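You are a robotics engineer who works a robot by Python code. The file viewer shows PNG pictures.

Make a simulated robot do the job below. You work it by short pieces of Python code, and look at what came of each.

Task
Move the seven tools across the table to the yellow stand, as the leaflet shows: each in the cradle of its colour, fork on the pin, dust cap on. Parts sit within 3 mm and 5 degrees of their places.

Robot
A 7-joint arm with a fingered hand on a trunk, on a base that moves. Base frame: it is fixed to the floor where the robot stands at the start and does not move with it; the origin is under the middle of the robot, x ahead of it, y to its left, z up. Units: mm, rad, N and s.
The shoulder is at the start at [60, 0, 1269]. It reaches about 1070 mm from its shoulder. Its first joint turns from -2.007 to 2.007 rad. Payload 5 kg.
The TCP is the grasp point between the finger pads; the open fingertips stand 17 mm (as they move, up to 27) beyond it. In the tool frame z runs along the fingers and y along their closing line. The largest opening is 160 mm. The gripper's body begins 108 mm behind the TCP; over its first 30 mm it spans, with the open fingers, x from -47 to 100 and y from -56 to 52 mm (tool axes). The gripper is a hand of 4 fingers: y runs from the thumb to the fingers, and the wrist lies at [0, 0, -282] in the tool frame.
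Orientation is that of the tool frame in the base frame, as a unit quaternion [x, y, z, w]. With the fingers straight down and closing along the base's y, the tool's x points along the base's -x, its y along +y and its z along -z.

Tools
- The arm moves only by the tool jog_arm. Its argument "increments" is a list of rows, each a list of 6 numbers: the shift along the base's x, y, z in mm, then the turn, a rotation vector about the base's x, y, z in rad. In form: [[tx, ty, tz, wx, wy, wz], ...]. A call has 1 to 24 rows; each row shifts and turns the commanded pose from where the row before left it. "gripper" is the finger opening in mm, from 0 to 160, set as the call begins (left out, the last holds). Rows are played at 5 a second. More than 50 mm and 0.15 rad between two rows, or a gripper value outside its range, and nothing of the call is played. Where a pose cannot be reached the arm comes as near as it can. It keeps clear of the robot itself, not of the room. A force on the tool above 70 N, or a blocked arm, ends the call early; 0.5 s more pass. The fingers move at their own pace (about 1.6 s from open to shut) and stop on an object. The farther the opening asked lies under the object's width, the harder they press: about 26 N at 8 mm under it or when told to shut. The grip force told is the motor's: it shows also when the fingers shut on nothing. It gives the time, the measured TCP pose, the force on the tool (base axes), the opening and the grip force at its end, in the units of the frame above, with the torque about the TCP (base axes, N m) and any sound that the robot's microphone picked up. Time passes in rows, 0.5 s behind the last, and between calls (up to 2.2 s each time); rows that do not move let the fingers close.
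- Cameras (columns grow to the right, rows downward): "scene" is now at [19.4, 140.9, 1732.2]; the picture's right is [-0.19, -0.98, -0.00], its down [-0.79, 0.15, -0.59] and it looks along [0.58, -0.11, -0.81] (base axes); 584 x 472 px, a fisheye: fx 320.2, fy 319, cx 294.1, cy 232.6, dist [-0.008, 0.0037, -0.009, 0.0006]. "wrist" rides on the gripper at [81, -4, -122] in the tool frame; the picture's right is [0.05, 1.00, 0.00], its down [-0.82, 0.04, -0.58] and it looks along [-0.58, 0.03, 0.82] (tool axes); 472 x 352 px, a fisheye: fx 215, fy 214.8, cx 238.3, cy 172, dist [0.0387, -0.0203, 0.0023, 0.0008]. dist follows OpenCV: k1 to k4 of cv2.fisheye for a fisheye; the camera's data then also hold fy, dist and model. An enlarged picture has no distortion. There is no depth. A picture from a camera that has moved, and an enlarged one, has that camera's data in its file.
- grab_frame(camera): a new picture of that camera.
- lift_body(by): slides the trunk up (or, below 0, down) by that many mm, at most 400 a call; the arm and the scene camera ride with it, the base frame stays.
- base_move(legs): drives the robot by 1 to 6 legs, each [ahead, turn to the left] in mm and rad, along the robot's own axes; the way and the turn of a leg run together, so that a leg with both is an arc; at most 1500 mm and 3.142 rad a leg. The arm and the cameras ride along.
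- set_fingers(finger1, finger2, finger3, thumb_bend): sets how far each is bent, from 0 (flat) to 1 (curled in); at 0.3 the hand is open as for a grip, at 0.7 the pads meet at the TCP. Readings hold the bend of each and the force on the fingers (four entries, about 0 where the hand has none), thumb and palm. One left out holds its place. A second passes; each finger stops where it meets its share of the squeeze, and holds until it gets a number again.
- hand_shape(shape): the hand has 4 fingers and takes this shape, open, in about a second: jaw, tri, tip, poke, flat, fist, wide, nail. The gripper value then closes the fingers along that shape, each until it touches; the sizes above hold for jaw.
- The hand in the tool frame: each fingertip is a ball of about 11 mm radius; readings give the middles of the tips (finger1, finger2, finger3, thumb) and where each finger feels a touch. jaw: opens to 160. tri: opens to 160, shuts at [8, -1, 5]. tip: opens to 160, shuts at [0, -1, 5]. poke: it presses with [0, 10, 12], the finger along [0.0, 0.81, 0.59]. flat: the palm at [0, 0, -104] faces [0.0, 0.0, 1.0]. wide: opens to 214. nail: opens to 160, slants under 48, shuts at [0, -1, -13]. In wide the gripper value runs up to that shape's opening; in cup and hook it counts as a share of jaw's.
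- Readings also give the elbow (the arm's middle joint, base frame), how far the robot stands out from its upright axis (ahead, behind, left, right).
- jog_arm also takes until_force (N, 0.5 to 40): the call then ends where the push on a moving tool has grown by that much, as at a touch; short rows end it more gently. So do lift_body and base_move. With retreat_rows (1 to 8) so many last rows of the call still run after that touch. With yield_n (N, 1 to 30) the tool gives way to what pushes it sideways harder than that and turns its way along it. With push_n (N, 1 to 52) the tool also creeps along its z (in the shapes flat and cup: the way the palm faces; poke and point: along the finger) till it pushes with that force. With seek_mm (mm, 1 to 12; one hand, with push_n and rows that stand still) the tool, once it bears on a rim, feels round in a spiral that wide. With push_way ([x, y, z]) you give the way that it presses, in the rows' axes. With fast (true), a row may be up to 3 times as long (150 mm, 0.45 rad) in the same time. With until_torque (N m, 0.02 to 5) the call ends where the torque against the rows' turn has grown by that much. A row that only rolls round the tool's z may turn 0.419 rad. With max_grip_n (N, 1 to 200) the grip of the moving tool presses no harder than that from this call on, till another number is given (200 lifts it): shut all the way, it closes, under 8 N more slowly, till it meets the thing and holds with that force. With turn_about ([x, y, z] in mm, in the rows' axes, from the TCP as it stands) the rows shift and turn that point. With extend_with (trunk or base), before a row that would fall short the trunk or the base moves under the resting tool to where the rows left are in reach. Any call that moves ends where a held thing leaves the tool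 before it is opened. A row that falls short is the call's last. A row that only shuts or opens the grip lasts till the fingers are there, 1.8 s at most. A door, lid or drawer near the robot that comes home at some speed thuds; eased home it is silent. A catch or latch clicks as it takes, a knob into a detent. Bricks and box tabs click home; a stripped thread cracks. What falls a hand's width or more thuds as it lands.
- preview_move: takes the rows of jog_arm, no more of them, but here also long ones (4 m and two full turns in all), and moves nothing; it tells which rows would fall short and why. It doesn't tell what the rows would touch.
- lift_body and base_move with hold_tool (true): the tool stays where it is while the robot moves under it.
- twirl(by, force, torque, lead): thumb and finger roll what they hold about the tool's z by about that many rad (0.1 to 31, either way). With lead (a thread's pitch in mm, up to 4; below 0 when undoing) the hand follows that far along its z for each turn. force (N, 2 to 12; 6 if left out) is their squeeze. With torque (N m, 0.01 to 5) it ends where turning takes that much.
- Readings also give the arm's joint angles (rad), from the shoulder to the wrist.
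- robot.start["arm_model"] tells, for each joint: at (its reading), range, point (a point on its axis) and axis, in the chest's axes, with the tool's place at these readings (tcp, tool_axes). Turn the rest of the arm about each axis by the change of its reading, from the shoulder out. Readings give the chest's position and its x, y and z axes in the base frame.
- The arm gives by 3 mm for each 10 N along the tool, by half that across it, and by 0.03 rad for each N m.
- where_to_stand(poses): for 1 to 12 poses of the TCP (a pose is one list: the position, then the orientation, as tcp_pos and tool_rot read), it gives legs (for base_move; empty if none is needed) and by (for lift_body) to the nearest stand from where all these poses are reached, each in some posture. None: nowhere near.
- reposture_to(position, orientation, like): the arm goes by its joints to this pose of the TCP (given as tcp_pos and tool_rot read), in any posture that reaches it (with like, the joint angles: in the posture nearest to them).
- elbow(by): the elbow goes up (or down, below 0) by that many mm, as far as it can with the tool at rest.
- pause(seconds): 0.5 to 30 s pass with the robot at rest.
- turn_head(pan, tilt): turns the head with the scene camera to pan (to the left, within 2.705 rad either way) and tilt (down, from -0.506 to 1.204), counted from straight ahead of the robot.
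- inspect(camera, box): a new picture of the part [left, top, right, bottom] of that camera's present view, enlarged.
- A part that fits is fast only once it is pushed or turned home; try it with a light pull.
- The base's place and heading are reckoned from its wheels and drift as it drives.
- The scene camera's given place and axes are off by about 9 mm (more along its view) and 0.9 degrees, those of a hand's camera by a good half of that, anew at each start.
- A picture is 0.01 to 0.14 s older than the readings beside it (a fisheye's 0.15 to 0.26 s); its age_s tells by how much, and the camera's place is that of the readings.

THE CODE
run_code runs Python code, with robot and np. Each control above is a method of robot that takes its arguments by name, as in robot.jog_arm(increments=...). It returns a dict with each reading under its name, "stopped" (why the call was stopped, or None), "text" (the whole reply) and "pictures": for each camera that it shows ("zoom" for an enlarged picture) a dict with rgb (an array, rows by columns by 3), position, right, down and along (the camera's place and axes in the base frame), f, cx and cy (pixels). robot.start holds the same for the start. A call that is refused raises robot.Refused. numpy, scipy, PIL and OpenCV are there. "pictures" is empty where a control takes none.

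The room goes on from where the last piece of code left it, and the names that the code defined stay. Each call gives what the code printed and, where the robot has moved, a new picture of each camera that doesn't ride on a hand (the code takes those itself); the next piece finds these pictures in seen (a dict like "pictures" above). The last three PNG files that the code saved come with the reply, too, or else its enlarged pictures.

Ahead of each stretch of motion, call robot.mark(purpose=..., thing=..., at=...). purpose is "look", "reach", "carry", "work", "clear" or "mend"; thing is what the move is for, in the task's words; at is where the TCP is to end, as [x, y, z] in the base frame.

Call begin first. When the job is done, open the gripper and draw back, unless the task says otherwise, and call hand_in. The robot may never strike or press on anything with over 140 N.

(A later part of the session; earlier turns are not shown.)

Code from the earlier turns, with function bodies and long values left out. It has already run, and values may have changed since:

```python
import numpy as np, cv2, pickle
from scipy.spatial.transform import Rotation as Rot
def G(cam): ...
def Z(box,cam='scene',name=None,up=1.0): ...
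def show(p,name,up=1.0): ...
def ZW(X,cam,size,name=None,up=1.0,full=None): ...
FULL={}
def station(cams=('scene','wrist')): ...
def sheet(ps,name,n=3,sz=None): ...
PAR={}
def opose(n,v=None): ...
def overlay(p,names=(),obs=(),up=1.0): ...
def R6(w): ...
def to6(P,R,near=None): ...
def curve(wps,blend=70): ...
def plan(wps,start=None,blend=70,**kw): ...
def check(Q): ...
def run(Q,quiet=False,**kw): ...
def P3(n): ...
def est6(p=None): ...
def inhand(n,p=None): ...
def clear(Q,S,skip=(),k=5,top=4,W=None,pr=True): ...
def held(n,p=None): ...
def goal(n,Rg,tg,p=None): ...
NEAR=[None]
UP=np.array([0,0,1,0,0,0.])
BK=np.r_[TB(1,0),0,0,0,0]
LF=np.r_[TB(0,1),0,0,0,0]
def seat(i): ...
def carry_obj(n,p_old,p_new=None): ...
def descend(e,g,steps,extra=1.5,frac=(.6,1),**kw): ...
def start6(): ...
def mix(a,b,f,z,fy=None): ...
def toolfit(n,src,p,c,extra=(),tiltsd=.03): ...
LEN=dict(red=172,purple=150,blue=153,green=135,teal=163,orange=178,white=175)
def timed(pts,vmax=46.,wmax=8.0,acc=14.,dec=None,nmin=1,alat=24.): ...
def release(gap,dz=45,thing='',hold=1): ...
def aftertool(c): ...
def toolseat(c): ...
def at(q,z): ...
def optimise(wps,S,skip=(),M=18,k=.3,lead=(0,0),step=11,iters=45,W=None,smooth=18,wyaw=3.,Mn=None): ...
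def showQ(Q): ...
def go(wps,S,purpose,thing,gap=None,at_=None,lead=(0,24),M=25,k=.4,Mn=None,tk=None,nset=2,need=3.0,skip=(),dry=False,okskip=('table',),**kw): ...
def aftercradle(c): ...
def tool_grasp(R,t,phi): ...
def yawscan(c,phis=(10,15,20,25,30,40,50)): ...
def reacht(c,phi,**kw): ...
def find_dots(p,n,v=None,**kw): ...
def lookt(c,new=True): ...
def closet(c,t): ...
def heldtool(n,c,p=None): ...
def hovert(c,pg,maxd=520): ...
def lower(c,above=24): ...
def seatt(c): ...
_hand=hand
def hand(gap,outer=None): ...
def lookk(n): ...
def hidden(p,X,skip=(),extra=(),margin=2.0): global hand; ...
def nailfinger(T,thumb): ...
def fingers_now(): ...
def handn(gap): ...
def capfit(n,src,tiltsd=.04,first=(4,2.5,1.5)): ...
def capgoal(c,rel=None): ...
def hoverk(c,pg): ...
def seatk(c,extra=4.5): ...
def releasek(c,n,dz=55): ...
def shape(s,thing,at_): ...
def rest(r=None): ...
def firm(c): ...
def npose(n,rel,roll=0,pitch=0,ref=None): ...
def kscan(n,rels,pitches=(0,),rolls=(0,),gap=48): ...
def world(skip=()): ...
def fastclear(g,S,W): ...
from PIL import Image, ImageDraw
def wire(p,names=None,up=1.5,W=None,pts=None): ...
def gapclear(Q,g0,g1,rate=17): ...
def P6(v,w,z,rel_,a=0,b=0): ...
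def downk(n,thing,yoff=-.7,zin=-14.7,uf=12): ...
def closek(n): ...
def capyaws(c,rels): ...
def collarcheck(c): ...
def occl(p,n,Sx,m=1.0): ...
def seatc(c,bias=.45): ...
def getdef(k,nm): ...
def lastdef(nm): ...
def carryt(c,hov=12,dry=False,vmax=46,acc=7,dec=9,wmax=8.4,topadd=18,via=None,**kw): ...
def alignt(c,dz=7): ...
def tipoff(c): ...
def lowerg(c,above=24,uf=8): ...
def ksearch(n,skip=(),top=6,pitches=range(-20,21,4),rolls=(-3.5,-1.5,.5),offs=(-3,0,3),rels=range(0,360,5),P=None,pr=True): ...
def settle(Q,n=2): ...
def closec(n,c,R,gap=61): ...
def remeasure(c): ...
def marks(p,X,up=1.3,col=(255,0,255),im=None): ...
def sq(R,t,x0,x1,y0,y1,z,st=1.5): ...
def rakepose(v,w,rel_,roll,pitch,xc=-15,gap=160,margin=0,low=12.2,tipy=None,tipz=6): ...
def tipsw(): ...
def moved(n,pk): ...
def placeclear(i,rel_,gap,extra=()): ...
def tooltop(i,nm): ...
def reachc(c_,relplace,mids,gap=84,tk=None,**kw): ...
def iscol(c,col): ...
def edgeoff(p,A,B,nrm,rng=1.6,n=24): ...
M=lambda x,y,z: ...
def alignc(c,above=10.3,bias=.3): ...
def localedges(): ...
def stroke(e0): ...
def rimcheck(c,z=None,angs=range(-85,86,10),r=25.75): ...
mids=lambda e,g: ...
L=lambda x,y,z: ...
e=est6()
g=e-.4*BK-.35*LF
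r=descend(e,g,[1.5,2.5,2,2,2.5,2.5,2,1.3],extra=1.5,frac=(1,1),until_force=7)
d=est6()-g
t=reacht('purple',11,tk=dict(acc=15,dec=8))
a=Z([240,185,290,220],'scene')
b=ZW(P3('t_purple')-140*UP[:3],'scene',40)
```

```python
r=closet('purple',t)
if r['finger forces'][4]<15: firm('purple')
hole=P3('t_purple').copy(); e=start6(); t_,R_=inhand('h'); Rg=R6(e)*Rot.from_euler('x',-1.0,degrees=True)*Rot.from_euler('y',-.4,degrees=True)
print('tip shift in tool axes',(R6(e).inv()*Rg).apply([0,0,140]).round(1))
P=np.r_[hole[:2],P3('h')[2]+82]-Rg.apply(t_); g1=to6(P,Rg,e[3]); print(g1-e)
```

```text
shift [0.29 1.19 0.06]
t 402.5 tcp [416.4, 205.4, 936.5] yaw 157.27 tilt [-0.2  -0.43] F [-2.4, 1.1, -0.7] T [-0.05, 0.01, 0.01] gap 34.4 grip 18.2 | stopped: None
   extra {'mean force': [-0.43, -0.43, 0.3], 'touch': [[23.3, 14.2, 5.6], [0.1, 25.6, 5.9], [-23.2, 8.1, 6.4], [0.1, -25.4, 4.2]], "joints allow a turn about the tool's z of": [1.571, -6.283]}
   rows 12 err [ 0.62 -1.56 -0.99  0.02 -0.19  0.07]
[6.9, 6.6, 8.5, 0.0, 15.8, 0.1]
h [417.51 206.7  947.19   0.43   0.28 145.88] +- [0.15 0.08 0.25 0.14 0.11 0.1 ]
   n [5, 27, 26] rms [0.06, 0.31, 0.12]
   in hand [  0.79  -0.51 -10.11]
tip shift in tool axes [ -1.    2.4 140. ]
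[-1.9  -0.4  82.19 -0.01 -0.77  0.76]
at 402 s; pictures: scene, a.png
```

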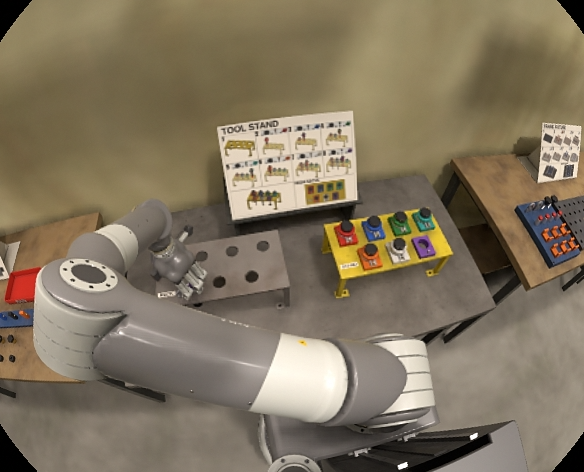

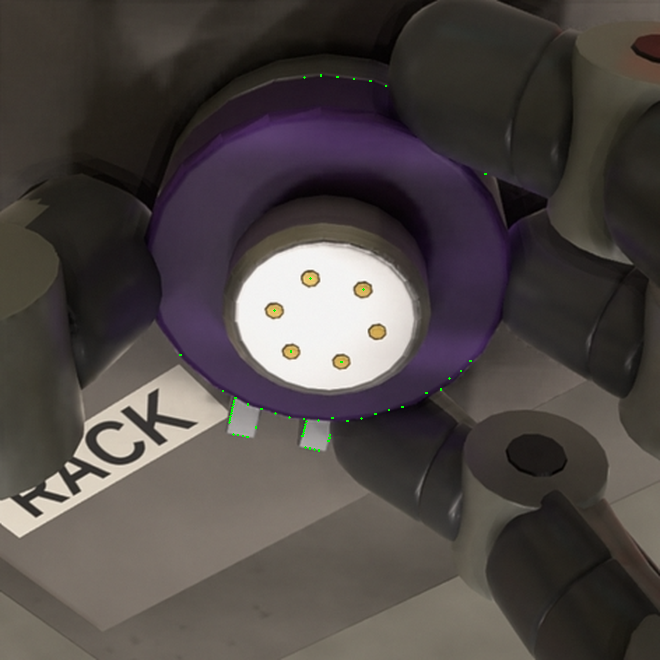

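```python
hole=np.r_[415.6,206.8,917.3]; Rg=R6(e)*Rot.from_euler('x',-1.0,degrees=True); g1=to6(np.r_[hole[:2],P3('h')[2]+82]-Rg.apply(t_),Rg,e[3]); pg=FULL['wrist']
Q=settle(plan([g1],start=e,acc=7,dec=7,vmax=30),2); showQ(Q); print(check(Q)); gt=toolseat('purple')[1]-10*UP[:3]
robot.mark(purpose='carry',thing='purple tool',at=[float(x) for x in gt]); r=run(Q); print(r['finger forces'])
station(); carry_obj('h',pg); ph=ZW(P3('h'),'wrist',130); ob=toolfit('h','h',ph,'purple'); Rh,th=opose('h'); print('cup less hole',(th-Rh[:,2]*140-hole).round(2),'in hand',inhand('h')[0])
pc=ZW(hole,'wrist',70); an=np.linspace(0,6.28,60); im=marks(pc,hole+19*np.c_[np.cos(an),np.sin(an),0*an],1.3); im=marks(pc,th-np.outer(np.arange(100,151,10),Rh[:,2]),1.3,(0,255,255),im); sheet([overlay(ph,[],ob,1.3),im],'a.png',2,614)
```

```text
9 rows [[456, 91, 937, 142], [456, 91, 940, 142], [456, 91, 950, 142], [455, 91, 967, 142], [455, 91, 989, 142], [454, 91, 1006, 142], [454, 91, 1016, 142], [454, 91, 1019, 142], [454, 91, 1019, 142], [454, 91, 1019, 142]]
every row is in reach
t 404.5 tcp [414.7, 206.3, 1020.1] yaw 157.27 tilt [-0.5 -1.3] F [0.5, 0.5, -2.8] T [0.0, 0.01, 0.04] gap 33.8 grip 26.2 | stopped: None
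   extra {'mean force': [0.09, -0.09, -2.77], 'touch': [[23.7, 13.8, 5.7], [-0.4, 25.9, 6.1], [-23.2, 7.9, 5.9], [-0.1, -24.4, 4.3]], "joints allow a turn about the tool's z of": [1.745, -6.283]}
   rows 9 err [ 0.13 -0.1   1.01  0.04  0.03 -0.06]
[9.5, 8.2, 9.7, 0.0, 21.5, 0.0]
h [ 415.56  204.48 1031.18    0.23    1.06  145.95] +- [0.18 0.09 0.28 0.14 0.11 0.09]
   n [4, 24, 27] rms [0.02, 0.16, 0.11]
cup less hole [ -2.64  -1.76 -26.1 ] in hand [  1.38  -0.02 -10.55]
at 404 s; pictures: scene, a.png
```

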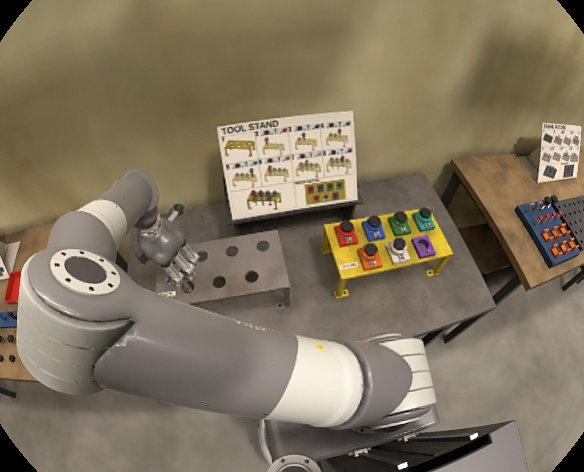

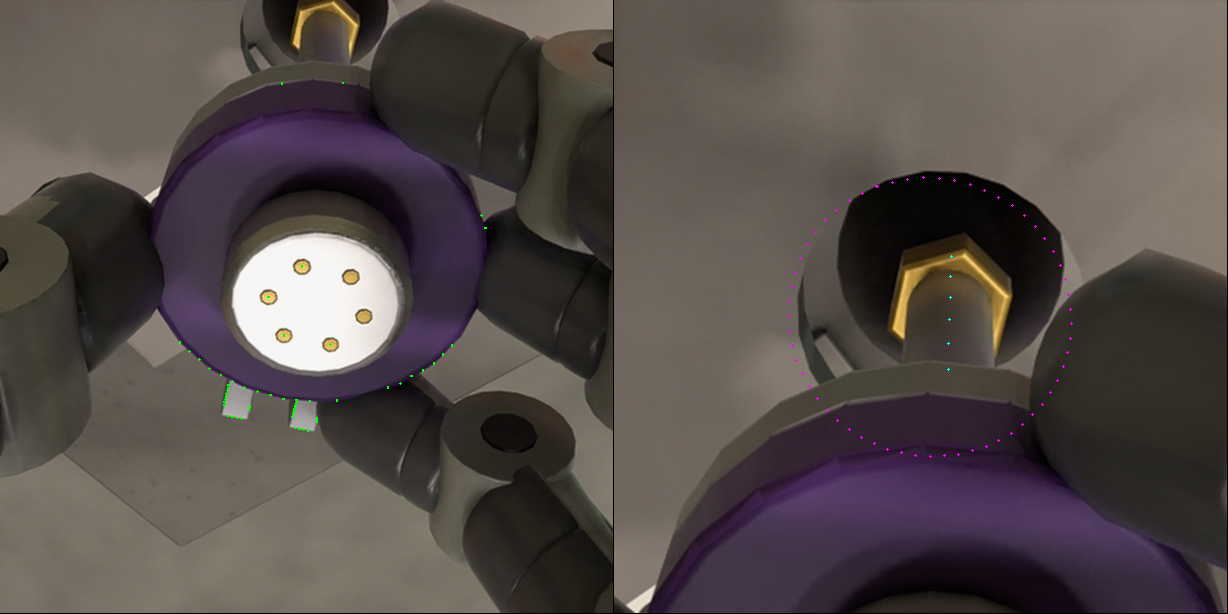

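```python
c_='purple'; e=est6(); NEAR[0]=e[3]-(np.degrees(PAR['h'][5])%360-195.5); g=goal('h',*toolseat(c_)); NEAR[0]=None; print(g)
Lh=LEN[c_]-29.3; gh=g+(Lh+14)*UP; top=953+LEN[c_]+18; S=np.vstack([hand(48,10),heldtool('h',c_)]); pg=FULL['wrist']
e1=e+np.r_[3.07,.6,3,0,0,0]; zc=936.5+Lh+14
pts=optimise([at(e1,zc),at(e1,top),mix(e1,gh,.9,top,1),at(gh,gh[2]+15),gh],S,lead=(12,0),M=24,k=.5,Mn={'c_'+c_:12}); pts=np.r_[np.linspace(e1,pts[0],30)[:-1],pts]
Q=settle(np.r_[[e],timed(pts,acc=9,dec=11,vmax=66,wmax=8.4)],2); showQ(Q)
i0=int(np.argmax(Q[:,2]>936.5+Lh+6)); c1=clear(Q,hand(48,10),skip=['rack']); c2=clear(Q[i0:],heldtool('h',c_)); ck=check(Q); print(ck)
if ck.startswith('every') and min(c1[0][1][0],c2[0][1][0])>5 and len(Q)<=25:
    robot.mark(purpose='carry',thing='purple tool',at=[float(x) for x in g[:3]]); r=run(Q,fast=True); print(r['finger forces']); hovert(c_,pg); tipoff(c_)
```

```text
[ 608.13 -496.57  936.43  207.07   -0.4    -1.62]
23 rows [[453, 90, 1021, 142], [456, 90, 1024, 142], [456, 90, 1028, 142], [456, 90, 1041, 142], [456, 90, 1063, 142], [456, 87, 1090, 142], [456, 64, 1105, 144], [456, 28, 1112, 146], [456, -18, 1115, 149], [456, -72, 1116, 153], [456, -135, 1118, 157], [456, -200, 1119, 161], [456, -266, 1121, 166], [455, -331, 1122, 170], [455, -396, 1123, 174], [455, -461, 1125, 179], [455, -521, 1124, 183], [455, -569, 1119, 186], [456, -603, 1104, 189], [457, -623, 1087, 191], [458, -634, 1075, 192], [458, -638, 1071, 192], [458, -638, 1071, 192], [458, -638, 1071, 192]]
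  clear: [('k_F', (109.6, np.float64(21.0), [0, -37, 4])), ('k_B', (114.8, np.float64(21.0), [30, 16, 6])), ('t_white', (117.2, np.float64(21.0), [0, -37, 4])), ('k_G', (121.2, np.float64(21.0), [30, 16, 6]))]
  clear: [('rack', (6.3, np.float64(0.0), [11, 0, 136])), ('c_purple', (14.0, np.float64(17.0), [-9, -14, 135])), ('k_F', (21.5, np.float64(13.6), [1, -16, 135])), ('t_white', (29.1, np.float64(13.4), [1, -16, 135]))]
every row is in reach
t 410.1 tcp [609.1, -495.7, 1070.9] yaw -153.16 tilt [ 1.66 -0.55] F [-0.1, 0.5, -2.3] T [0.0, 0.01, 0.0] gap 32.8 grip 25.9 | stopped: None
   extra {'mean force': [0.19, 0.06, -2.91], 'touch': [[23.1, 13.5, 5.9], [0.1, 26.4, 5.4], [-22.9, 8.1, 7.0], [0.2, -24.8, 4.4]], "joints allow a turn about the tool's z of": [4.538, -3.84]}
   rows 23 err [ 0.97  0.87 -0.23 -0.22 -0.15 -0.05]
[9.5, 9.0, 7.8, 0.0, 21.2, 0.0]
st_wrist_410.1 [ 1.16 -1.47  0.48  0.07  0.06  0.  ] +- [0.17 0.14 0.05 0.03 0.03 0.01]
    [('c_purple', 76, 0.15), ('c_white', 87, 0.12), ('c_teal', 75, 0.16), ('c_orange', 77, 0.1), ('c_green', 57, 0.18), ('k_B', 75, 0.11), ('k_C', 73, 0.14), ('k_F', 70, 0.14), ('k_G', 50, 0.11), ('stand', 32, 0.19), ('stand', 37, 0.08)]
h [ 609.94 -493.9  1081.7     0.41   -0.65  195.47] +- [0.21 0.12 0.34 0.15 0.09 0.1 ]
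   n [4, 23, 23] rms [0.02, 0.15, 0.03]
   in hand [  1.73   0.16 -10.85]
c_purple off [0.39 0.71 0.15] rot [-0.   -0.    0.22]
goal-est [  -0.97   -2.18 -134.5     0.2    -0.4     0.65] adj [ 1.16 -1.47  0.48]
tip less bore [ 2.56  3.16 13.83]
at 410 s; pictures: scene, a.png
```

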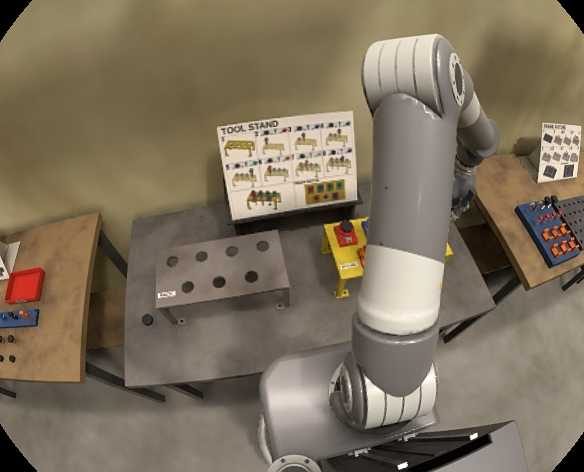

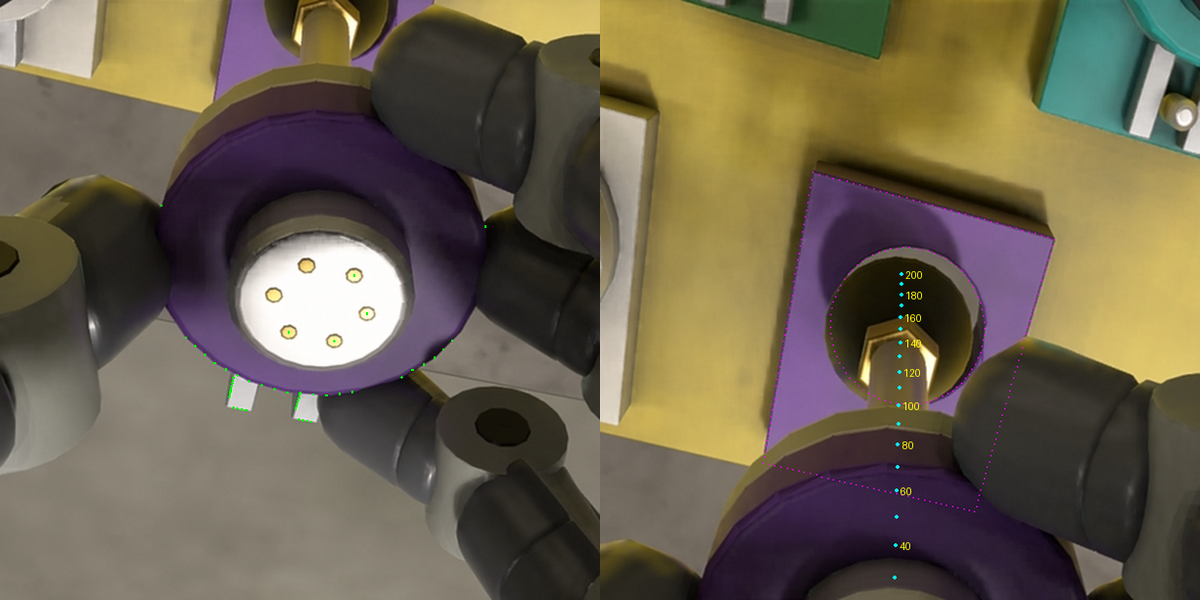

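```python
r=alignt('purple',9)
```

```text
t 411.0 tcp [606.6, -496.3, 1061.3] yaw -153.05 tilt [ 1.11 -0.68] F [0.2, 0.4, -1.5] T [-0.01, 0.03, 0.01] gap 32.8 grip 26.1 | stopped: None
   extra {'mean force': [-0.13, -0.1, -3.5], 'touch': [[23.7, 13.8, 6.1], [0.6, 25.8, 6.1], [-23.1, 8.8, 6.8], [-0.5, -24.8, 3.9]], "joints allow a turn about the tool's z of": [4.538, -3.84]}
   rows 4 err [-1.03  0.54 -0.52 -0.22  0.35 -0.27]
st_wrist_411.0 [-0.1  -0.1   0.4   0.1   0.01  0.06] +- [0.16 0.13 0.05 0.03 0.03 0.01]
    [('c_purple', 86, 0.1), ('c_white', 83, 0.12), ('c_teal', 73, 0.15), ('c_orange', 76, 0.12), ('c_green', 52, 0.25), ('k_B', 75, 0.1), ('k_C', 73, 0.16), ('k_F', 70, 0.12), ('k_G', 45, 0.16), ('stand', 32, 0.1), ('stand', 36, 0.15)]
h [ 608.88 -495.62 1072.86    0.46   -0.19  195.48] +- [0.2  0.11 0.32 0.15 0.09 0.1 ]
   n [4, 24, 22] rms [0.02, 0.15, 0.02]
   in hand [  1.84   0.13 -10.94]
c_purple off [0.4  0.72 0.14] rot [-0.   -0.01  0.28]
goal-est [   0.16   -0.48 -125.68    0.25   -0.45    0.18] adj [-0.1 -0.1  0.4]
tip less bore [0.3  1.58 4.99]
at 411 s; pictures: scene, a.png
```

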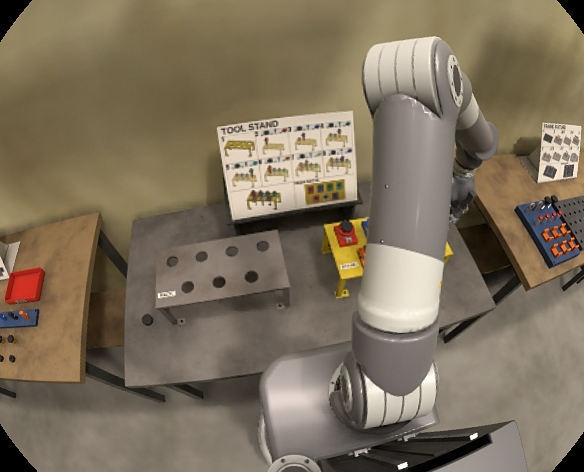

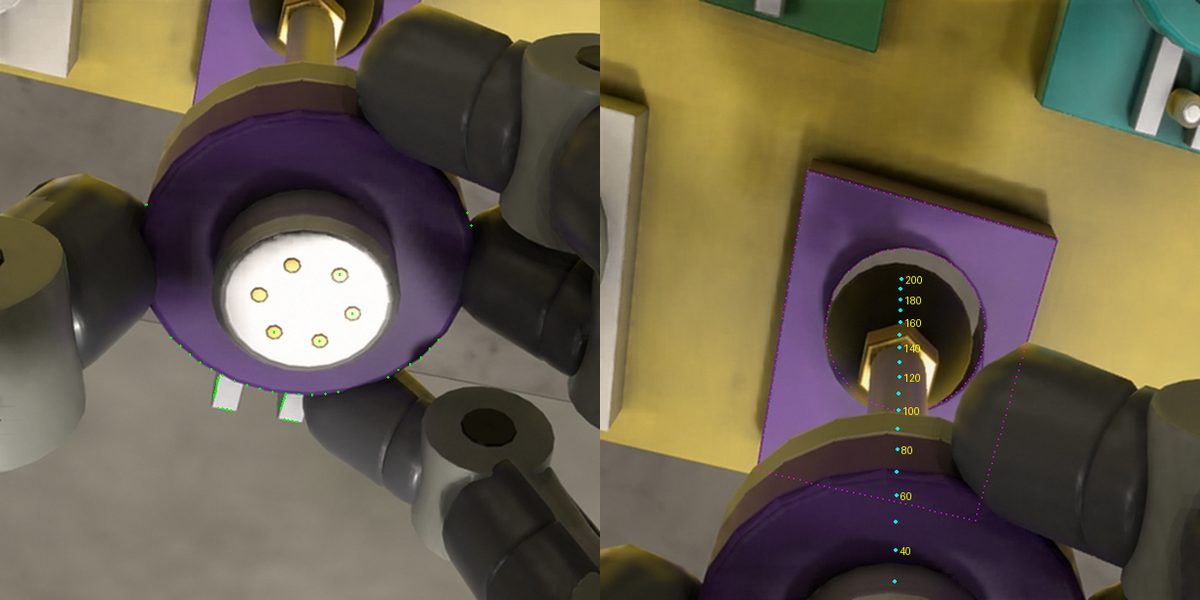

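```python
e=est6(); g=goal('h',*toolseat('purple')); g[4:]=(g[4:]+e[4:])/2; pg=FULL['wrist']; a_=e+np.r_[-.2,-1.5,-2,0,0,0]; b_=a_-40*UP; g2=g+24*UP
Q=np.r_[[e],np.linspace(a_,b_,5),np.linspace(b_,g2,7)[1:]]; r=run(settle(Q,2),until_force=7); hovert('purple',pg,420)
```

```text
t 415.8 tcp [607.0, -497.1, 960.0] yaw -152.71 tilt [ 0.99 -1.17] F [0.2, 0.3, -3.4] T [-0.01, 0.05, 0.0] gap 33.0 grip 25.9 | stopped: None
   extra {'mean force': [-0.05, 0.05, -2.83], 'touch': [[23.1, 14.2, 5.1], [-0.2, 25.6, 5.3], [-23.1, 7.8, 6.6], [0.7, -25.0, 4.6]], "joints allow a turn about the tool's z of": [4.014, -4.014]}
   rows 13 err [-0.54 -0.16 -0.23  0.1  -0.31 -0.08]
st_wrist_415.8 [ 0.64 -0.35  0.46  0.06  0.18 -0.06] +- [0.12 0.1  0.04 0.03 0.04 0.01]
    [('c_white', 41, 0.15), ('c_teal', 62, 0.17), ('c_orange', 57, 0.1), ('c_green', 35, 0.12), ('k_B', 75, 0.09), ('k_F', 66, 0.28), ('stand', 27, 0.09)]
h [ 609.4  -495.98  970.46   -0.28    0.    195.84] +- [0.2  0.12 0.32 0.15 0.09 0.1 ]
   n [4, 24, 23] rms [0.02, 0.15, 0.03]
   in hand [  1.8   -0.01 -10.88]
c_purple off [0.4  0.72 0.14] rot [-0.   -0.01  0.28]
goal-est [ -0.32   0.03 -23.3   -0.12   0.28  -0.  ] adj [ 0.64 -0.35  0.46]
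at 416 s; pictures: scene, a.png
```

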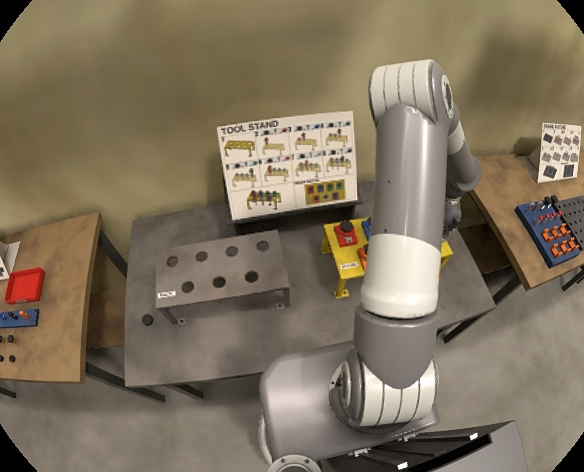

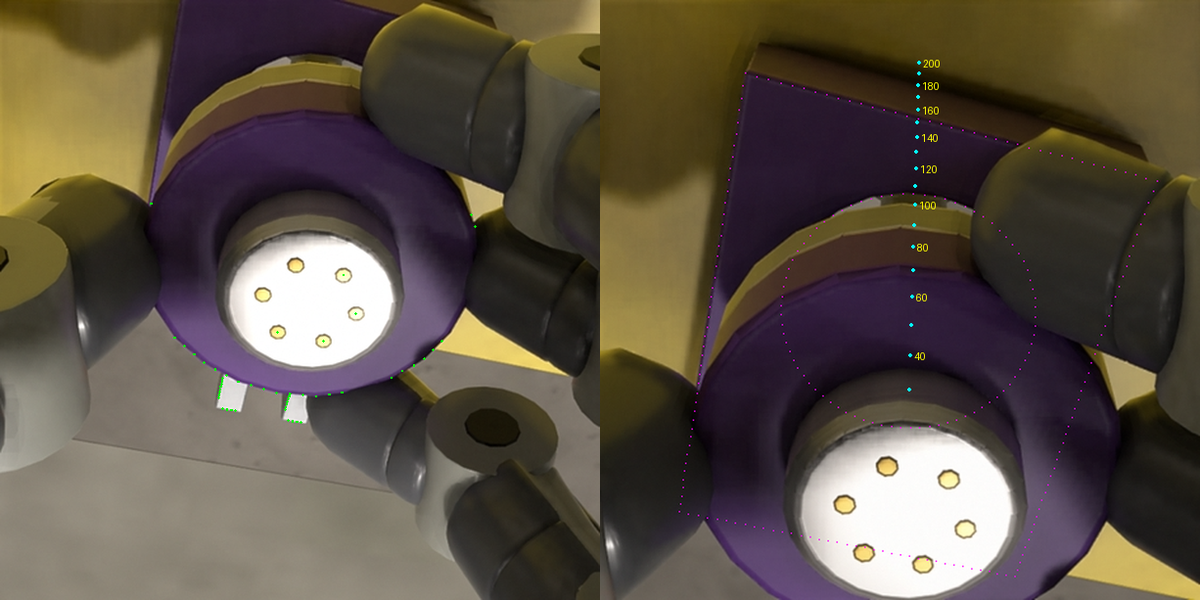

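```python
if seatt('purple'):
    release(60,45,'purple tool'); aftertool('purple')
```

```text
t 418.0 tcp [608.8, -496.3, 935.3] yaw -152.57 tilt [ 1.08 -1.03] F [1.1, 0.7, 3.2] T [0.03, 0.02, 0.02] gap 33.2 grip 26.2 | stopped: None
   extra {'touch': [[25.1, 14.4, 6.5], [0.2, 25.7, 6.3], [-22.8, 7.6, 6.0], [0.4, -24.9, 3.8]], "joints allow a turn about the tool's z of": [3.84, -4.014]}
   rows 9 err [ 1.15  0.68  1.52  0.14 -0.15 -0.15]
target z 936.3
seated True
t 420.9 tcp [608.6, -498.3, 980.0] yaw -152.71 tilt [ 0.63 -1.14] F [-0.3, -0.3, -0.1] T [0.01, 0.0, -0.01] gap 61.6 grip 0.0 | stopped: None
   extra {"joints allow a turn about the tool's z of": [4.189, -4.014]}
   rows 7 err [ 0.4  -1.94 -0.05 -0.14 -0.09  0.46]
st_wrist_420.9 [ 1.38 -0.48 -1.13 -0.07  0.12  0.07] +- [0.1  0.08 0.04 0.02 0.03 0.01]
    [('t_purple', 6, 0.03), ('t_purple', 43, 0.12), ('t_purple', 33, 0.15), ('c_purple', 60, 0.17), ('c_white', 60, 0.13), ('c_teal', 64, 0.16), ('c_orange', 70, 0.14), ('c_green', 31, 0.12), ('k_B', 78, 0.11), ('k_C', 63, 0.3), ('k_F', 74, 0.15), ('stand', 28, 0.19)]
t_purple off [-0.91 -0.02  0.82] rot [-0.   -0.02 -0.09]
c_purple off [0.41 0.72 0.01] rot [-0.    0.03  0.23]
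at 421 s; pictures: scene, b.png, a.png
```

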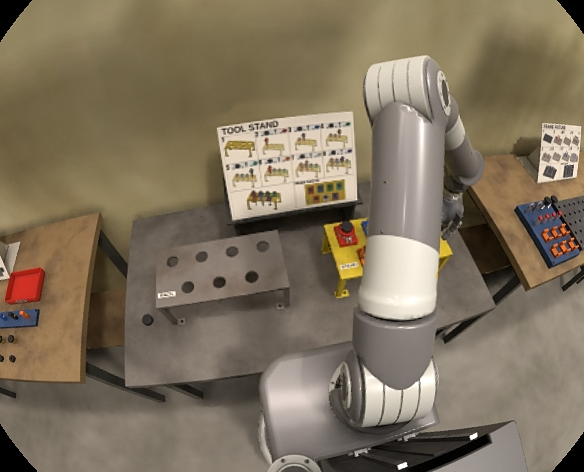

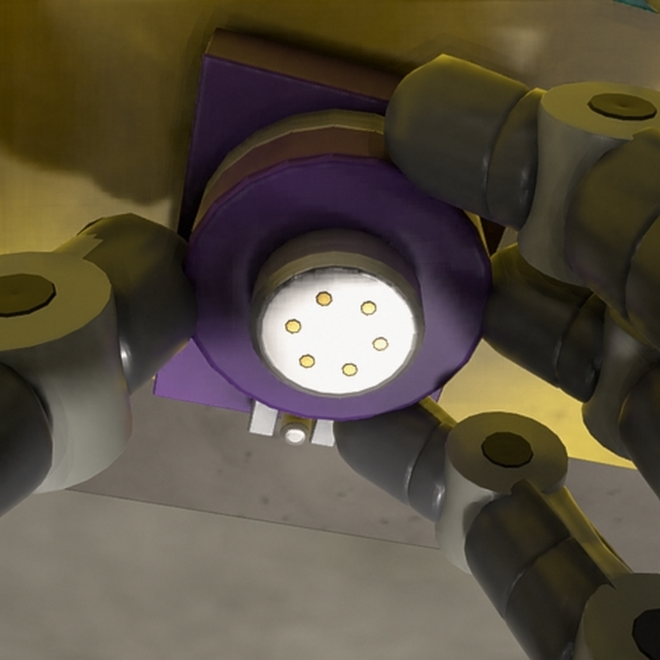

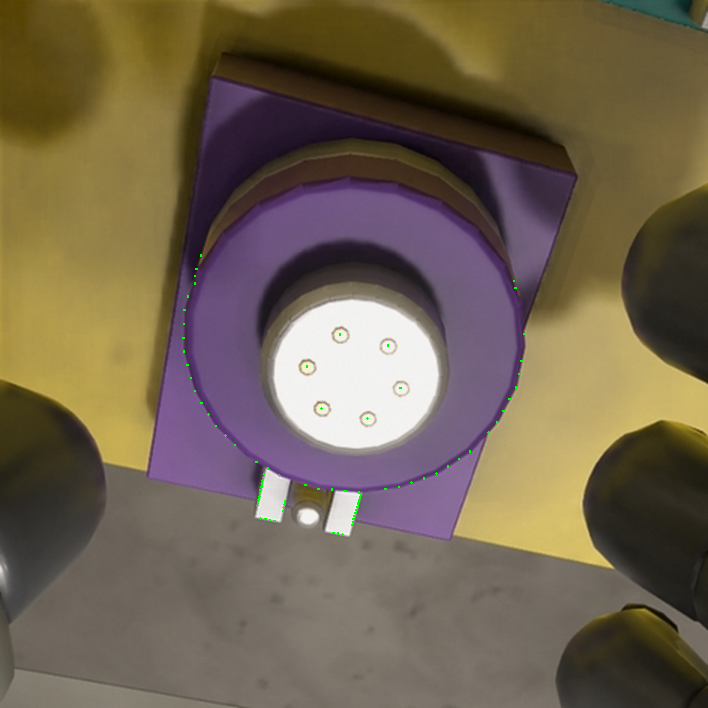

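```python
kscan('k_A',range(60,330,15),rolls=(-2.5,))
e=start6()
for rel_ in(105,135,225,240,255):
    g=npose('k_A',rel_,-2.5,0); Q=timed(curve([e,P6(420,-400,1000,(192*3+rel_)/4),P6(420,230,980,rel_),g+60*UP,g])); print(rel_,check(Q))
```

```text
k_A pitch 0 roll -2.5 60:rack leg -7 | 75:rack leg -8 | 90:rack -7 | 105:rack -7 | 120:rack -0 | 135:rack leg  -3 | 150:rack leg -18 | 165:rack leg  -1 | 180:rack leg  -13 | 195:rack leg  -6 | 210:rack leg 16 | 225:rack leg  31 | 240:rack 37 | 255:rack leg  31 | 270:rack 41 | 285:rack 35 | 300:rack 30 | 315:rack 25
105 every row is in reach
135 every row is in reach
225 every row is in reach
240 every row is in reach
255 every row is in reach
at 421 s; pictures: scene
```

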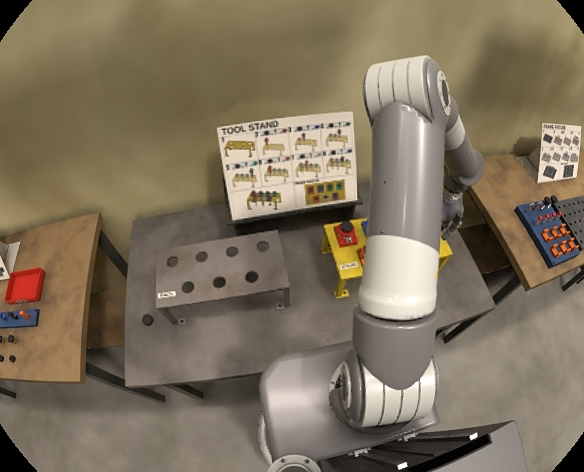

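```python
g=npose('k_A',238,-2.5,0); m1=g+50*UP
clear(np.array([m1,m1+UP]),handn(160)); clear(np.array([m1,m1+UP]),_hand(160))
W1=[e,e+14*UP-12*BK+25*LF,P6(425,-430,1003,202),P6(420,130,975,229,*g[4:]),P6(428,290,915,237,*g[4:]),m1]
r=go(W1,_hand(61),'reach','dust cap for the purple tool',at_=g,lead=(10,0),M=28,nset=1,tk=dict(vmax=70,acc=14,dec=10),fast=True)
if r:
    shape('nail','dust cap for the purple tool',g); t=lookk('k_A'); ZW(P3('k_A'),'wrist',220,'a.png',1.4)
```

```text
clear: [('rack', (22.0, np.float64(1.0), [-30, 65, -76])), ('table', (35.6, np.float64(0.0), [30, 94, 6])), ('rack leg', (42.8, np.float64(0.0), [-30, 46, -99])), ('rack leg foot', (68.2, np.float64(0.0), [30, 111, -3]))]
  clear: [('rack', (25.5, np.float64(1.0), [-30, 54, -81])), ('table', (28.9, np.float64(0.0), [0, -93, 4])), ('rack leg', (42.5, np.float64(0.0), [-30, 44, -98])), ('k_A', (65.6, np.float64(0.0), [0, -93, 4]))]
24 rows [[457, -638, 980, 192], [457, -633, 984, 193], [456, -616, 994, 194], [455, -584, 1000, 196], [454, -538, 1000, 198], [453, -479, 999, 201], [452, -412, 999, 204], [450, -344, 997, 207], [449, -277, 994, 211], [448, -209, 991, 214], [446, -141, 988, 217], [445, -74, 985, 220], [444, -6, 982, 224], [442, 61, 979, 227], [441, 126, 975, 230], [440, 182, 972, 233], [439, 228, 966, 235], [438, 263, 953, 237], [437, 283, 923, 238], [436, 293, 883, 239], [436, 295, 850, 239], [435, 289, 828, 239], [435, 283, 815, 238], [435, 281, 811, 238], [435, 281, 811, 238]]
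  clear: [('k_A', (25.0, np.float64(23.0), [0, -43, 4])), ('rack', (25.5, np.float64(17.4), [-30, 41, 6])), ('t_purple', (26.7, np.float64(0.2), [0, 41, 6])), ('k_F', (27.1, np.float64(2.2), [0, -43, 4]))]
   every row is in reach
t 426.1 tcp [347.8, 384.1, 809.7] yaw -106.93 tilt [ 2.15 -0.4 ] F [-0.1, 0.1, -0.7] T [-0.01, 0.01, 0.01] gap 61.5 grip 0.0 | stopped: None
   extra {"joints allow a turn about the tool's z of": [2.443, -4.712]}
   rows 24 err [ 0.71 -0.3  -1.08 -0.03  0.32  0.24]
t 427.0 tcp [347.9, 384.1, 809.9] yaw -106.93 tilt [ 2.15 -0.4 ] F [0.7, -0.2, 0.3] T [0.01, -0.02, 0.02] gap 158.9 grip 0.1 | stopped: None
st_wrist_427.0 [-0.52 -1.01  0.36 -0.04  0.02 -0.  ] +- [0.27 0.29 0.36 0.08 0.08 0.09]
    [('k_A', 74, 0.09)]
cap in hand [ 0.13 -3.11 35.  ] 74
at 427 s; pictures: scene, a.png
```

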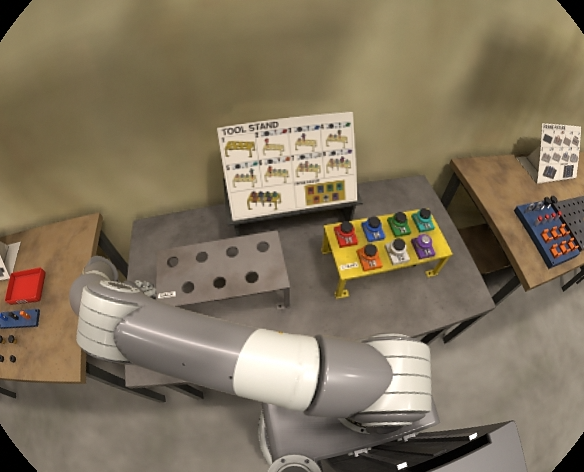

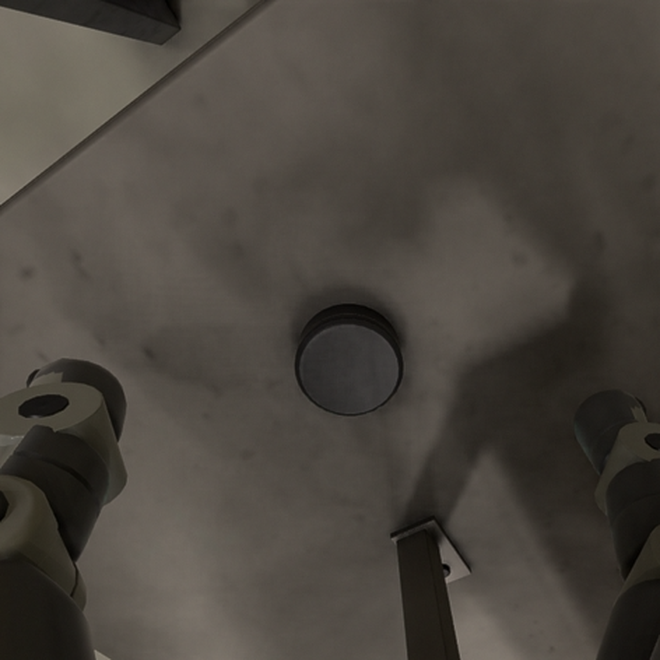

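```python
e=est6(); g=e.copy(); g[:3]=P3('k_A')-R6(e).apply([0,-.7,-14.4]); d=g-e; print(d)
fr=np.cumsum([1,2,2.5,3,3,3.5,4,5,5,5,5,4.5,3.5,2]); fr=fr/fr[-1]; Q=np.array([e]+[e+d*np.r_[min(1,f*3),min(1,f*3),f,0,0,0] for f in fr]+[g])
robot.mark(purpose='reach',thing='dust cap for the purple tool',at=[float(x) for x in g[:3]]); r=run(Q,gripper=48,until_force=12); print(r['fingertips'])
station(); t=lookk('k_A')
if not r['stopped'] and abs(t[0])<1.8 and abs(t[1]+.7)<3 and abs(t[2]+14.4)<1.6:
    closek('k_A'); PAR['h'][3:5]=0; capyaws('purple',range(110,230,10))
```

```text
[ -0.51   0.39 -49.45   0.     0.     0.  ]
t 430.2 tcp [347.5, 384.6, 763.0] yaw -106.93 tilt [ 2.13 -0.56] F [-0.4, 0.2, -0.5] T [-0.03, 0.0, 0.0] gap 48.4 grip 0.1 | stopped: None
   extra {"joints allow a turn about the tool's z of": [2.269, -4.712]}
   rows 15 err [ 0.51  0.13  1.93 -0.19 -0.07 -0.09]
[[30.3, 124.4, -14.0], [-0.4, 34.1, -12.6], [-29.8, 124.1, -13.1], [-0.9, -36.0, -14.3]]
st_wrist_430.2 [-0.03 -0.69  0.51 -0.02  0.    0.  ] +- [0.22 0.23 0.26 0.08 0.08 0.09]
    [('k_A', 69, 0.07)]
cap in hand [ -0.64  -0.76 -13.54] 69
t 432.1 tcp [349.5, 385.7, 763.0] yaw -106.93 tilt [ 2.77 -0.66] F [1.9, -1.2, 3.0] T [-0.14, -0.43, 0.01] gap 33.3 grip 6.2 | stopped: None
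   extra {'mean force': [0.28, -0.17, 0.74], 'touch': [[29.8, 106.2, 8.1], [-1.7, 18.2, -10.9], [-29.6, 106.1, 8.8], [1.0, -20.6, -12.0]], "joints allow a turn about the tool's z of": [2.269, -4.712]}
[[30.0, 106.2, -0.7], [0.0, 25.6, -11.9], [-29.8, 105.9, -0.7], [-0.7, -30.6, -13.5]] [1.8, 4.3, 2.3, 0.0, 4.3, 0.0]
h [346.78 385.51 776.45  -0.3   -1.93   0.  ] +- [0.06 0.14 0.21 0.25 0.29 0.  ]
   n [53, 59] rms [0.15, 0.1] in hand [ -0.59  -1.18 -14.03] tilt in hand [-0.    1.01]
110:k_G 11 | 120:k_G 10 | 130:c_green 11 | 140:c_green 14 | 150:t_white 17 | 160:k_F 9 | 170:k_F 2 | 180:k_F -1 | 190:k_F 1 | 200:c_teal 7 | 210:t_teal -6 | 220:k_B -16
at 432 s; pictures: scene, b.png
```

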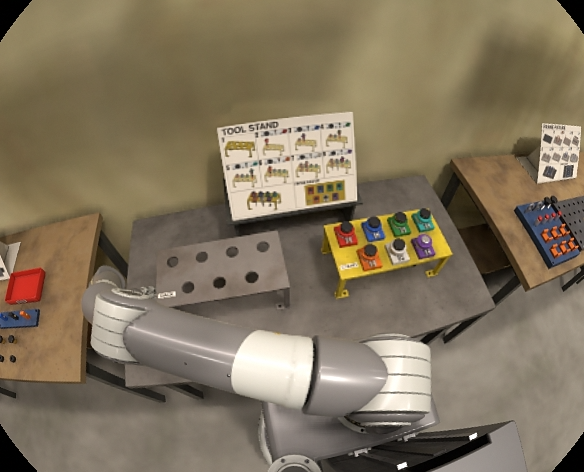

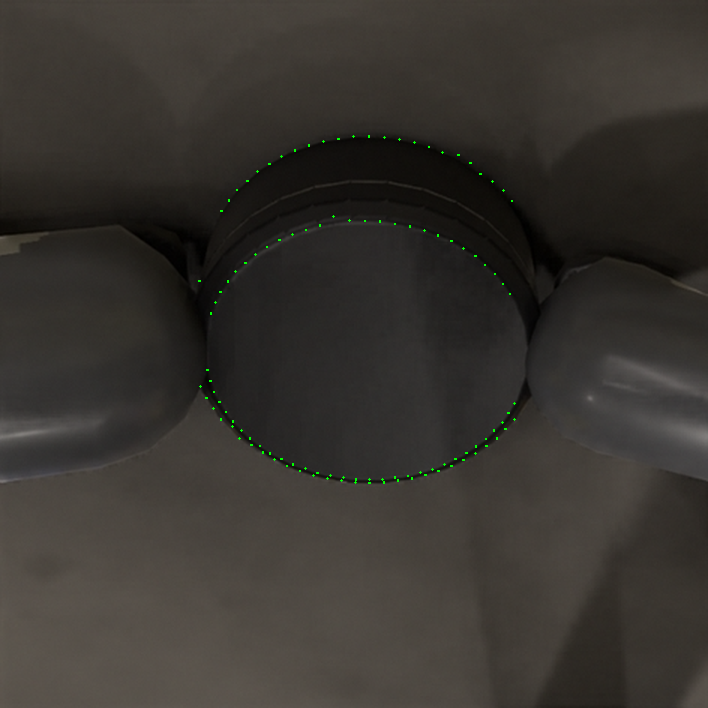

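```python
e=start6(); gk=capgoal('purple',149); gh=gk+15*UP; S=np.vstack([handn(38),held('h')]); pg=FULL['wrist']
WG=[e,e+20*UP,P6(425,295,880,238,*e[4:]),P6(415,200,965,230,*e[4:]),P6(410,-300,995,185,*gk[4:]),P6(430,-590,995,156,*gk[4:]),gh+16*UP,gh]
kw2=dict(at_=gk,lead=(12,16),M=24,k=.5,tk=dict(acc=14,dec=12,vmax=84,wmax=10,alat=30),fast=True)
r=go(WG,S,'carry','dust cap for the purple tool',dry=True,**kw2)
```

```text
24 rows [[437, 281, 763, 238], [437, 283, 769, 239], [438, 286, 788, 241], [438, 292, 820, 244], [438, 298, 866, 248], [439, 293, 916, 250], [439, 271, 948, 249], [440, 229, 961, 245], [441, 173, 967, 239], [442, 103, 971, 231], [443, 23, 974, 222], [444, -58, 978, 214], [446, -139, 981, 205], [447, -220, 985, 196], [448, -301, 988, 187], [449, -382, 991, 178], [451, -455, 992, 170], [452, -517, 992, 163], [453, -567, 990, 157], [454, -606, 985, 153], [456, -631, 973, 150], [459, -639, 959, 149], [459, -639, 953, 149], [459, -639, 953, 149], [459, -639, 953, 149]]
  clear: [('t_purple', (5.5, np.float64(22.0), [3, 10, -6])), ('rack', (20.4, np.float64(4.6), [-30, 124, -14])), ('k_C', (24.0, np.float64(14.6), [30, 94, 6])), ('k_F', (26.0, np.float64(15.6), [30, 94, 6]))]
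   every row is in reach
NOT RUN
at 432 s; pictures: scene
```

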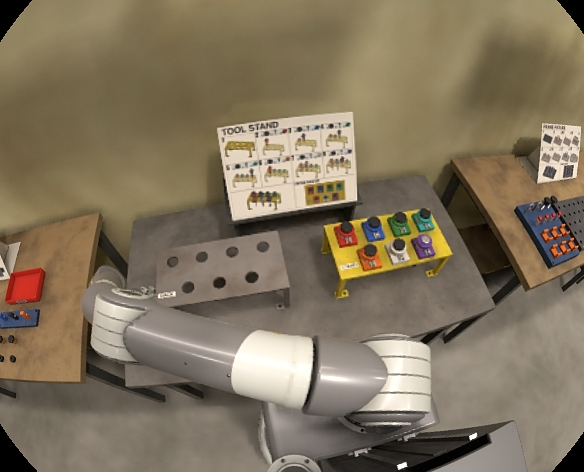

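```python
gh=gk+16*UP; WG[-2:]=[gh+16*UP,gh]; kw2.update(M=30,tk=dict(acc=14.5,dec=12,vmax=88,wmax=10,alat=32))
r=go(WG,S,'carry','dust cap for the purple tool',**kw2)
if r: print(r['finger forces']); hoverk('purple',pg); collarcheck('purple')
```

```text
23 rows [[437, 281, 763, 238], [437, 283, 770, 239], [438, 288, 791, 241], [438, 296, 826, 245], [439, 303, 875, 250], [439, 293, 927, 252], [440, 265, 957, 250], [441, 216, 969, 244], [442, 150, 974, 237], [443, 71, 978, 228], [445, -17, 982, 219], [446, -104, 986, 209], [447, -192, 989, 199], [449, -279, 993, 190], [450, -366, 996, 180], [451, -443, 996, 171], [452, -508, 995, 164], [453, -562, 993, 158], [454, -603, 987, 153], [456, -630, 975, 150], [458, -639, 960, 149], [459, -639, 954, 149], [459, -639, 954, 149], [459, -639, 954, 149]]
  clear: [('t_purple', (6.5, np.float64(21.0), [3, 10, -6])), ('rack', (25.4, np.float64(5.6), [-30, 94, 6])), ('k_F', (27.3, np.float64(21.0), [0, -58, -19])), ('k_C', (29.9, np.float64(13.8), [30, 94, 6]))]
   every row is in reach
t 436.8 tcp [608.7, -499.4, 951.7] yaw 164.24 tilt [-0.41 -2.14] F [0.0, 0.1, -1.7] T [0.05, -0.02, -0.03] gap 32.9 grip 6.1 | stopped: None
   extra {'mean force': [0.53, 0.01, -0.37], 'touch': [None, [0.3, 17.7, -12.2], None, [0.9, -19.2, -11.4]], "joints allow a turn about the tool's z of": [3.316, -4.712]}
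   rows 23 err [-1.35 -1.65 -2.71  0.14  0.76 -0.14]
[0.0, 4.1, 0.0, 0.0, 4.0, 0.1]
st_wrist_436.8 [ 0.55  0.13 -1.12  0.1   0.18 -0.01] +- [0.13 0.09 0.05 0.02 0.04 0.02]
    [('c_blue', 58, 0.23), ('c_green', 57, 0.14), ('k_E', 56, 0.15), ('k_G', 72, 0.12), ('stand', 27, 0.11), ('stand', 20, 0.04)]
h [ 608.83 -497.13  966.35   -0.13    0.72    0.  ] +- [0.15 0.07 0.23 0.3  0.26 0.  ]
   n [52, 59] rms [0.14, 0.17] in hand [ -0.02  -1.03 -13.8 ] tilt in hand [0.6  1.81]
goal-est [  1.28   1.42 -14.    -0.01   0.13  -0.72] adj [ 0.55  0.13 -1.12]
collar says [ 0.64 -0.25] 10
at 437 s; pictures: scene, b.png, a.png
```

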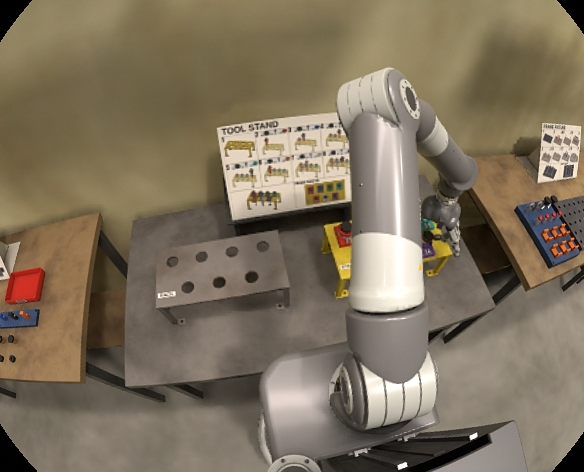

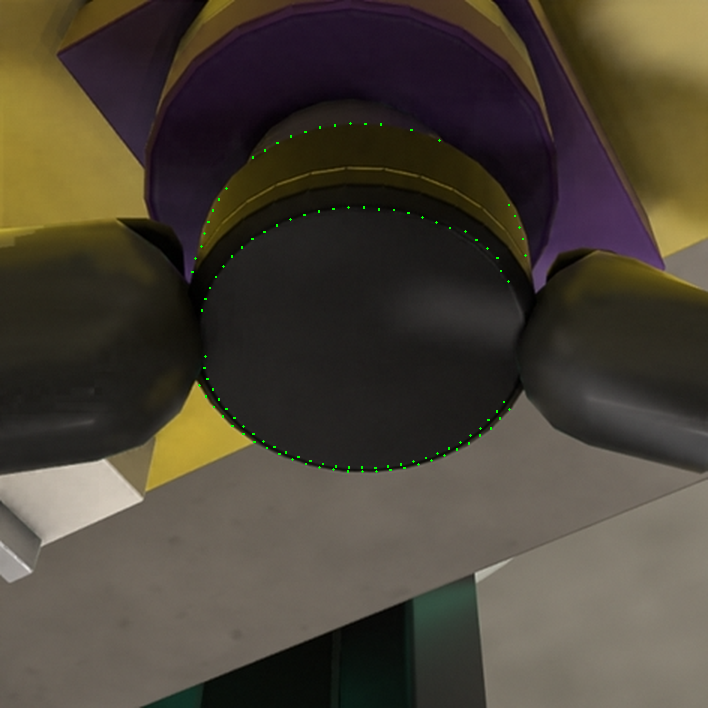

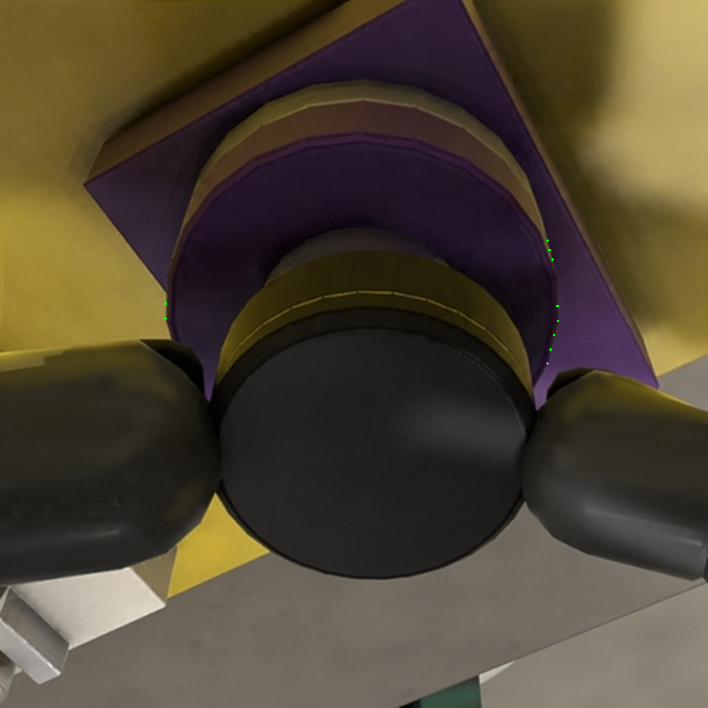

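```python
tt=rimcheck('purple'); print(tt-P3('t_purple'))
```

```text
(-85, 0.13, 4.8) (-75, 0.12, 2.7) (-65, 0.21, 11.0) (-55, 0.14, 10.3) (-45, 0.16, 7.7) (-35, 0.04, 5.4) (-25, 0.06, 3.4) (-15, 0.05, 2.9) (-5, -0.1, 3.7) (5, -1.2, 3.9) (15, -1.17, 3.7) (25, -0.07, 4.6) (35, -0.03, 5.0) (45, -0.01, 6.4) (55, -0.12, 8.3) (65, -0.05, 4.4) (75, -0.15, 4.4) (85, -0.13, 16.5) 
rim says [-0.06 -0.12  0.02]
[-0.06 -0.12 -0.67]
at 437 s; pictures: a.png
```

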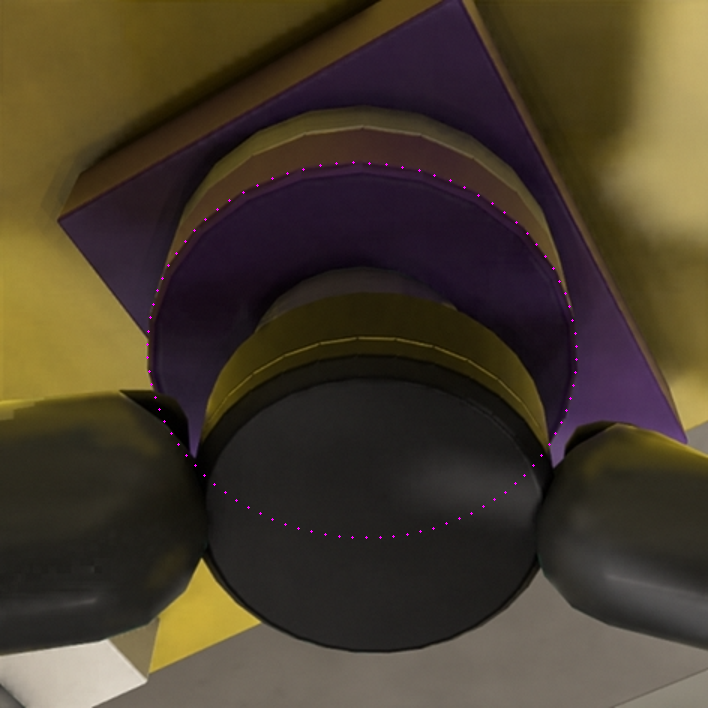

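```python
PAR['t_purple'][:3]+=[-.06,-.12,-.67]
r=seatk('purple'); print(r.get('heard'))
if r.get('heard') and 'snap' in r['heard']: releasek('purple','k_A')
```

```text
t 439.4 tcp [610.6, -497.8, 936.8] yaw 164.00 tilt [ 0.39 -2.14] F [1.1, 0.7, 6.1] T [-0.01, 0.01, 0.02] gap 31.0 grip 13.6 | stopped: None
   extra {'touch': [None, [-0.6, 17.8, -12.4], None, [0.4, -19.1, -13.6]], "joints allow a turn about the tool's z of": [2.967, -4.712], 'heard': 'snap'}
   rows 12 err [ 0.96 -0.48  3.38 -0.21 -0.24 -0.31]
[[30.0, 94.3, 5.0], [0.0, 25.6, -11.9], [-29.5, 95.2, 4.6], [-0.1, -28.8, -14.7]] [0.0, 13.8, 0.0, 0.1, 15.3, 0.1] target z 937.9
snap
t 441.3 tcp [610.9, -498.7, 991.3] yaw 164.00 tilt [ 0.28 -2.12] F [0.1, -0.2, -0.8] T [-0.03, -0.01, -0.01] gap 47.0 grip 0.0 | stopped: None
   extra {'mean force': [0.14, -0.12, -0.35], "joints allow a turn about the tool's z of": [3.316, -4.712]}
   rows 9 err [ 0.3  -0.9  -3.5   0.    0.02  0.11]
st_wrist_441.3 [ 0.16 -0.28 -0.77  0.1   0.09  0.02] +- [0.11 0.05 0.05 0.01 0.03 0.01]
    [('c_red', 53, 0.23), ('c_purple', 53, 0.2), ('c_blue', 59, 0.24), ('c_white', 42, 0.13), ('c_teal', 51, 0.21), ('c_green', 54, 0.12), ('k_D', 48, 0.21), ('k_E', 64, 0.15), ('k_G', 69, 0.17), ('stand', 29, 0.11), ('stand', 31, 0.14), ('t_purple', 21, 0.27), ('t_purple', 24, 0.07)]
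k_A [ 609.88 -496.06  952.19    0.37    0.06    0.  ] +- [0.12 0.05 0.27 0.43 0.34 0.  ]
   cap less boss [ 0.29 -0.12  4.93] [69, 72]
at 441 s; pictures: scene, b.png
```

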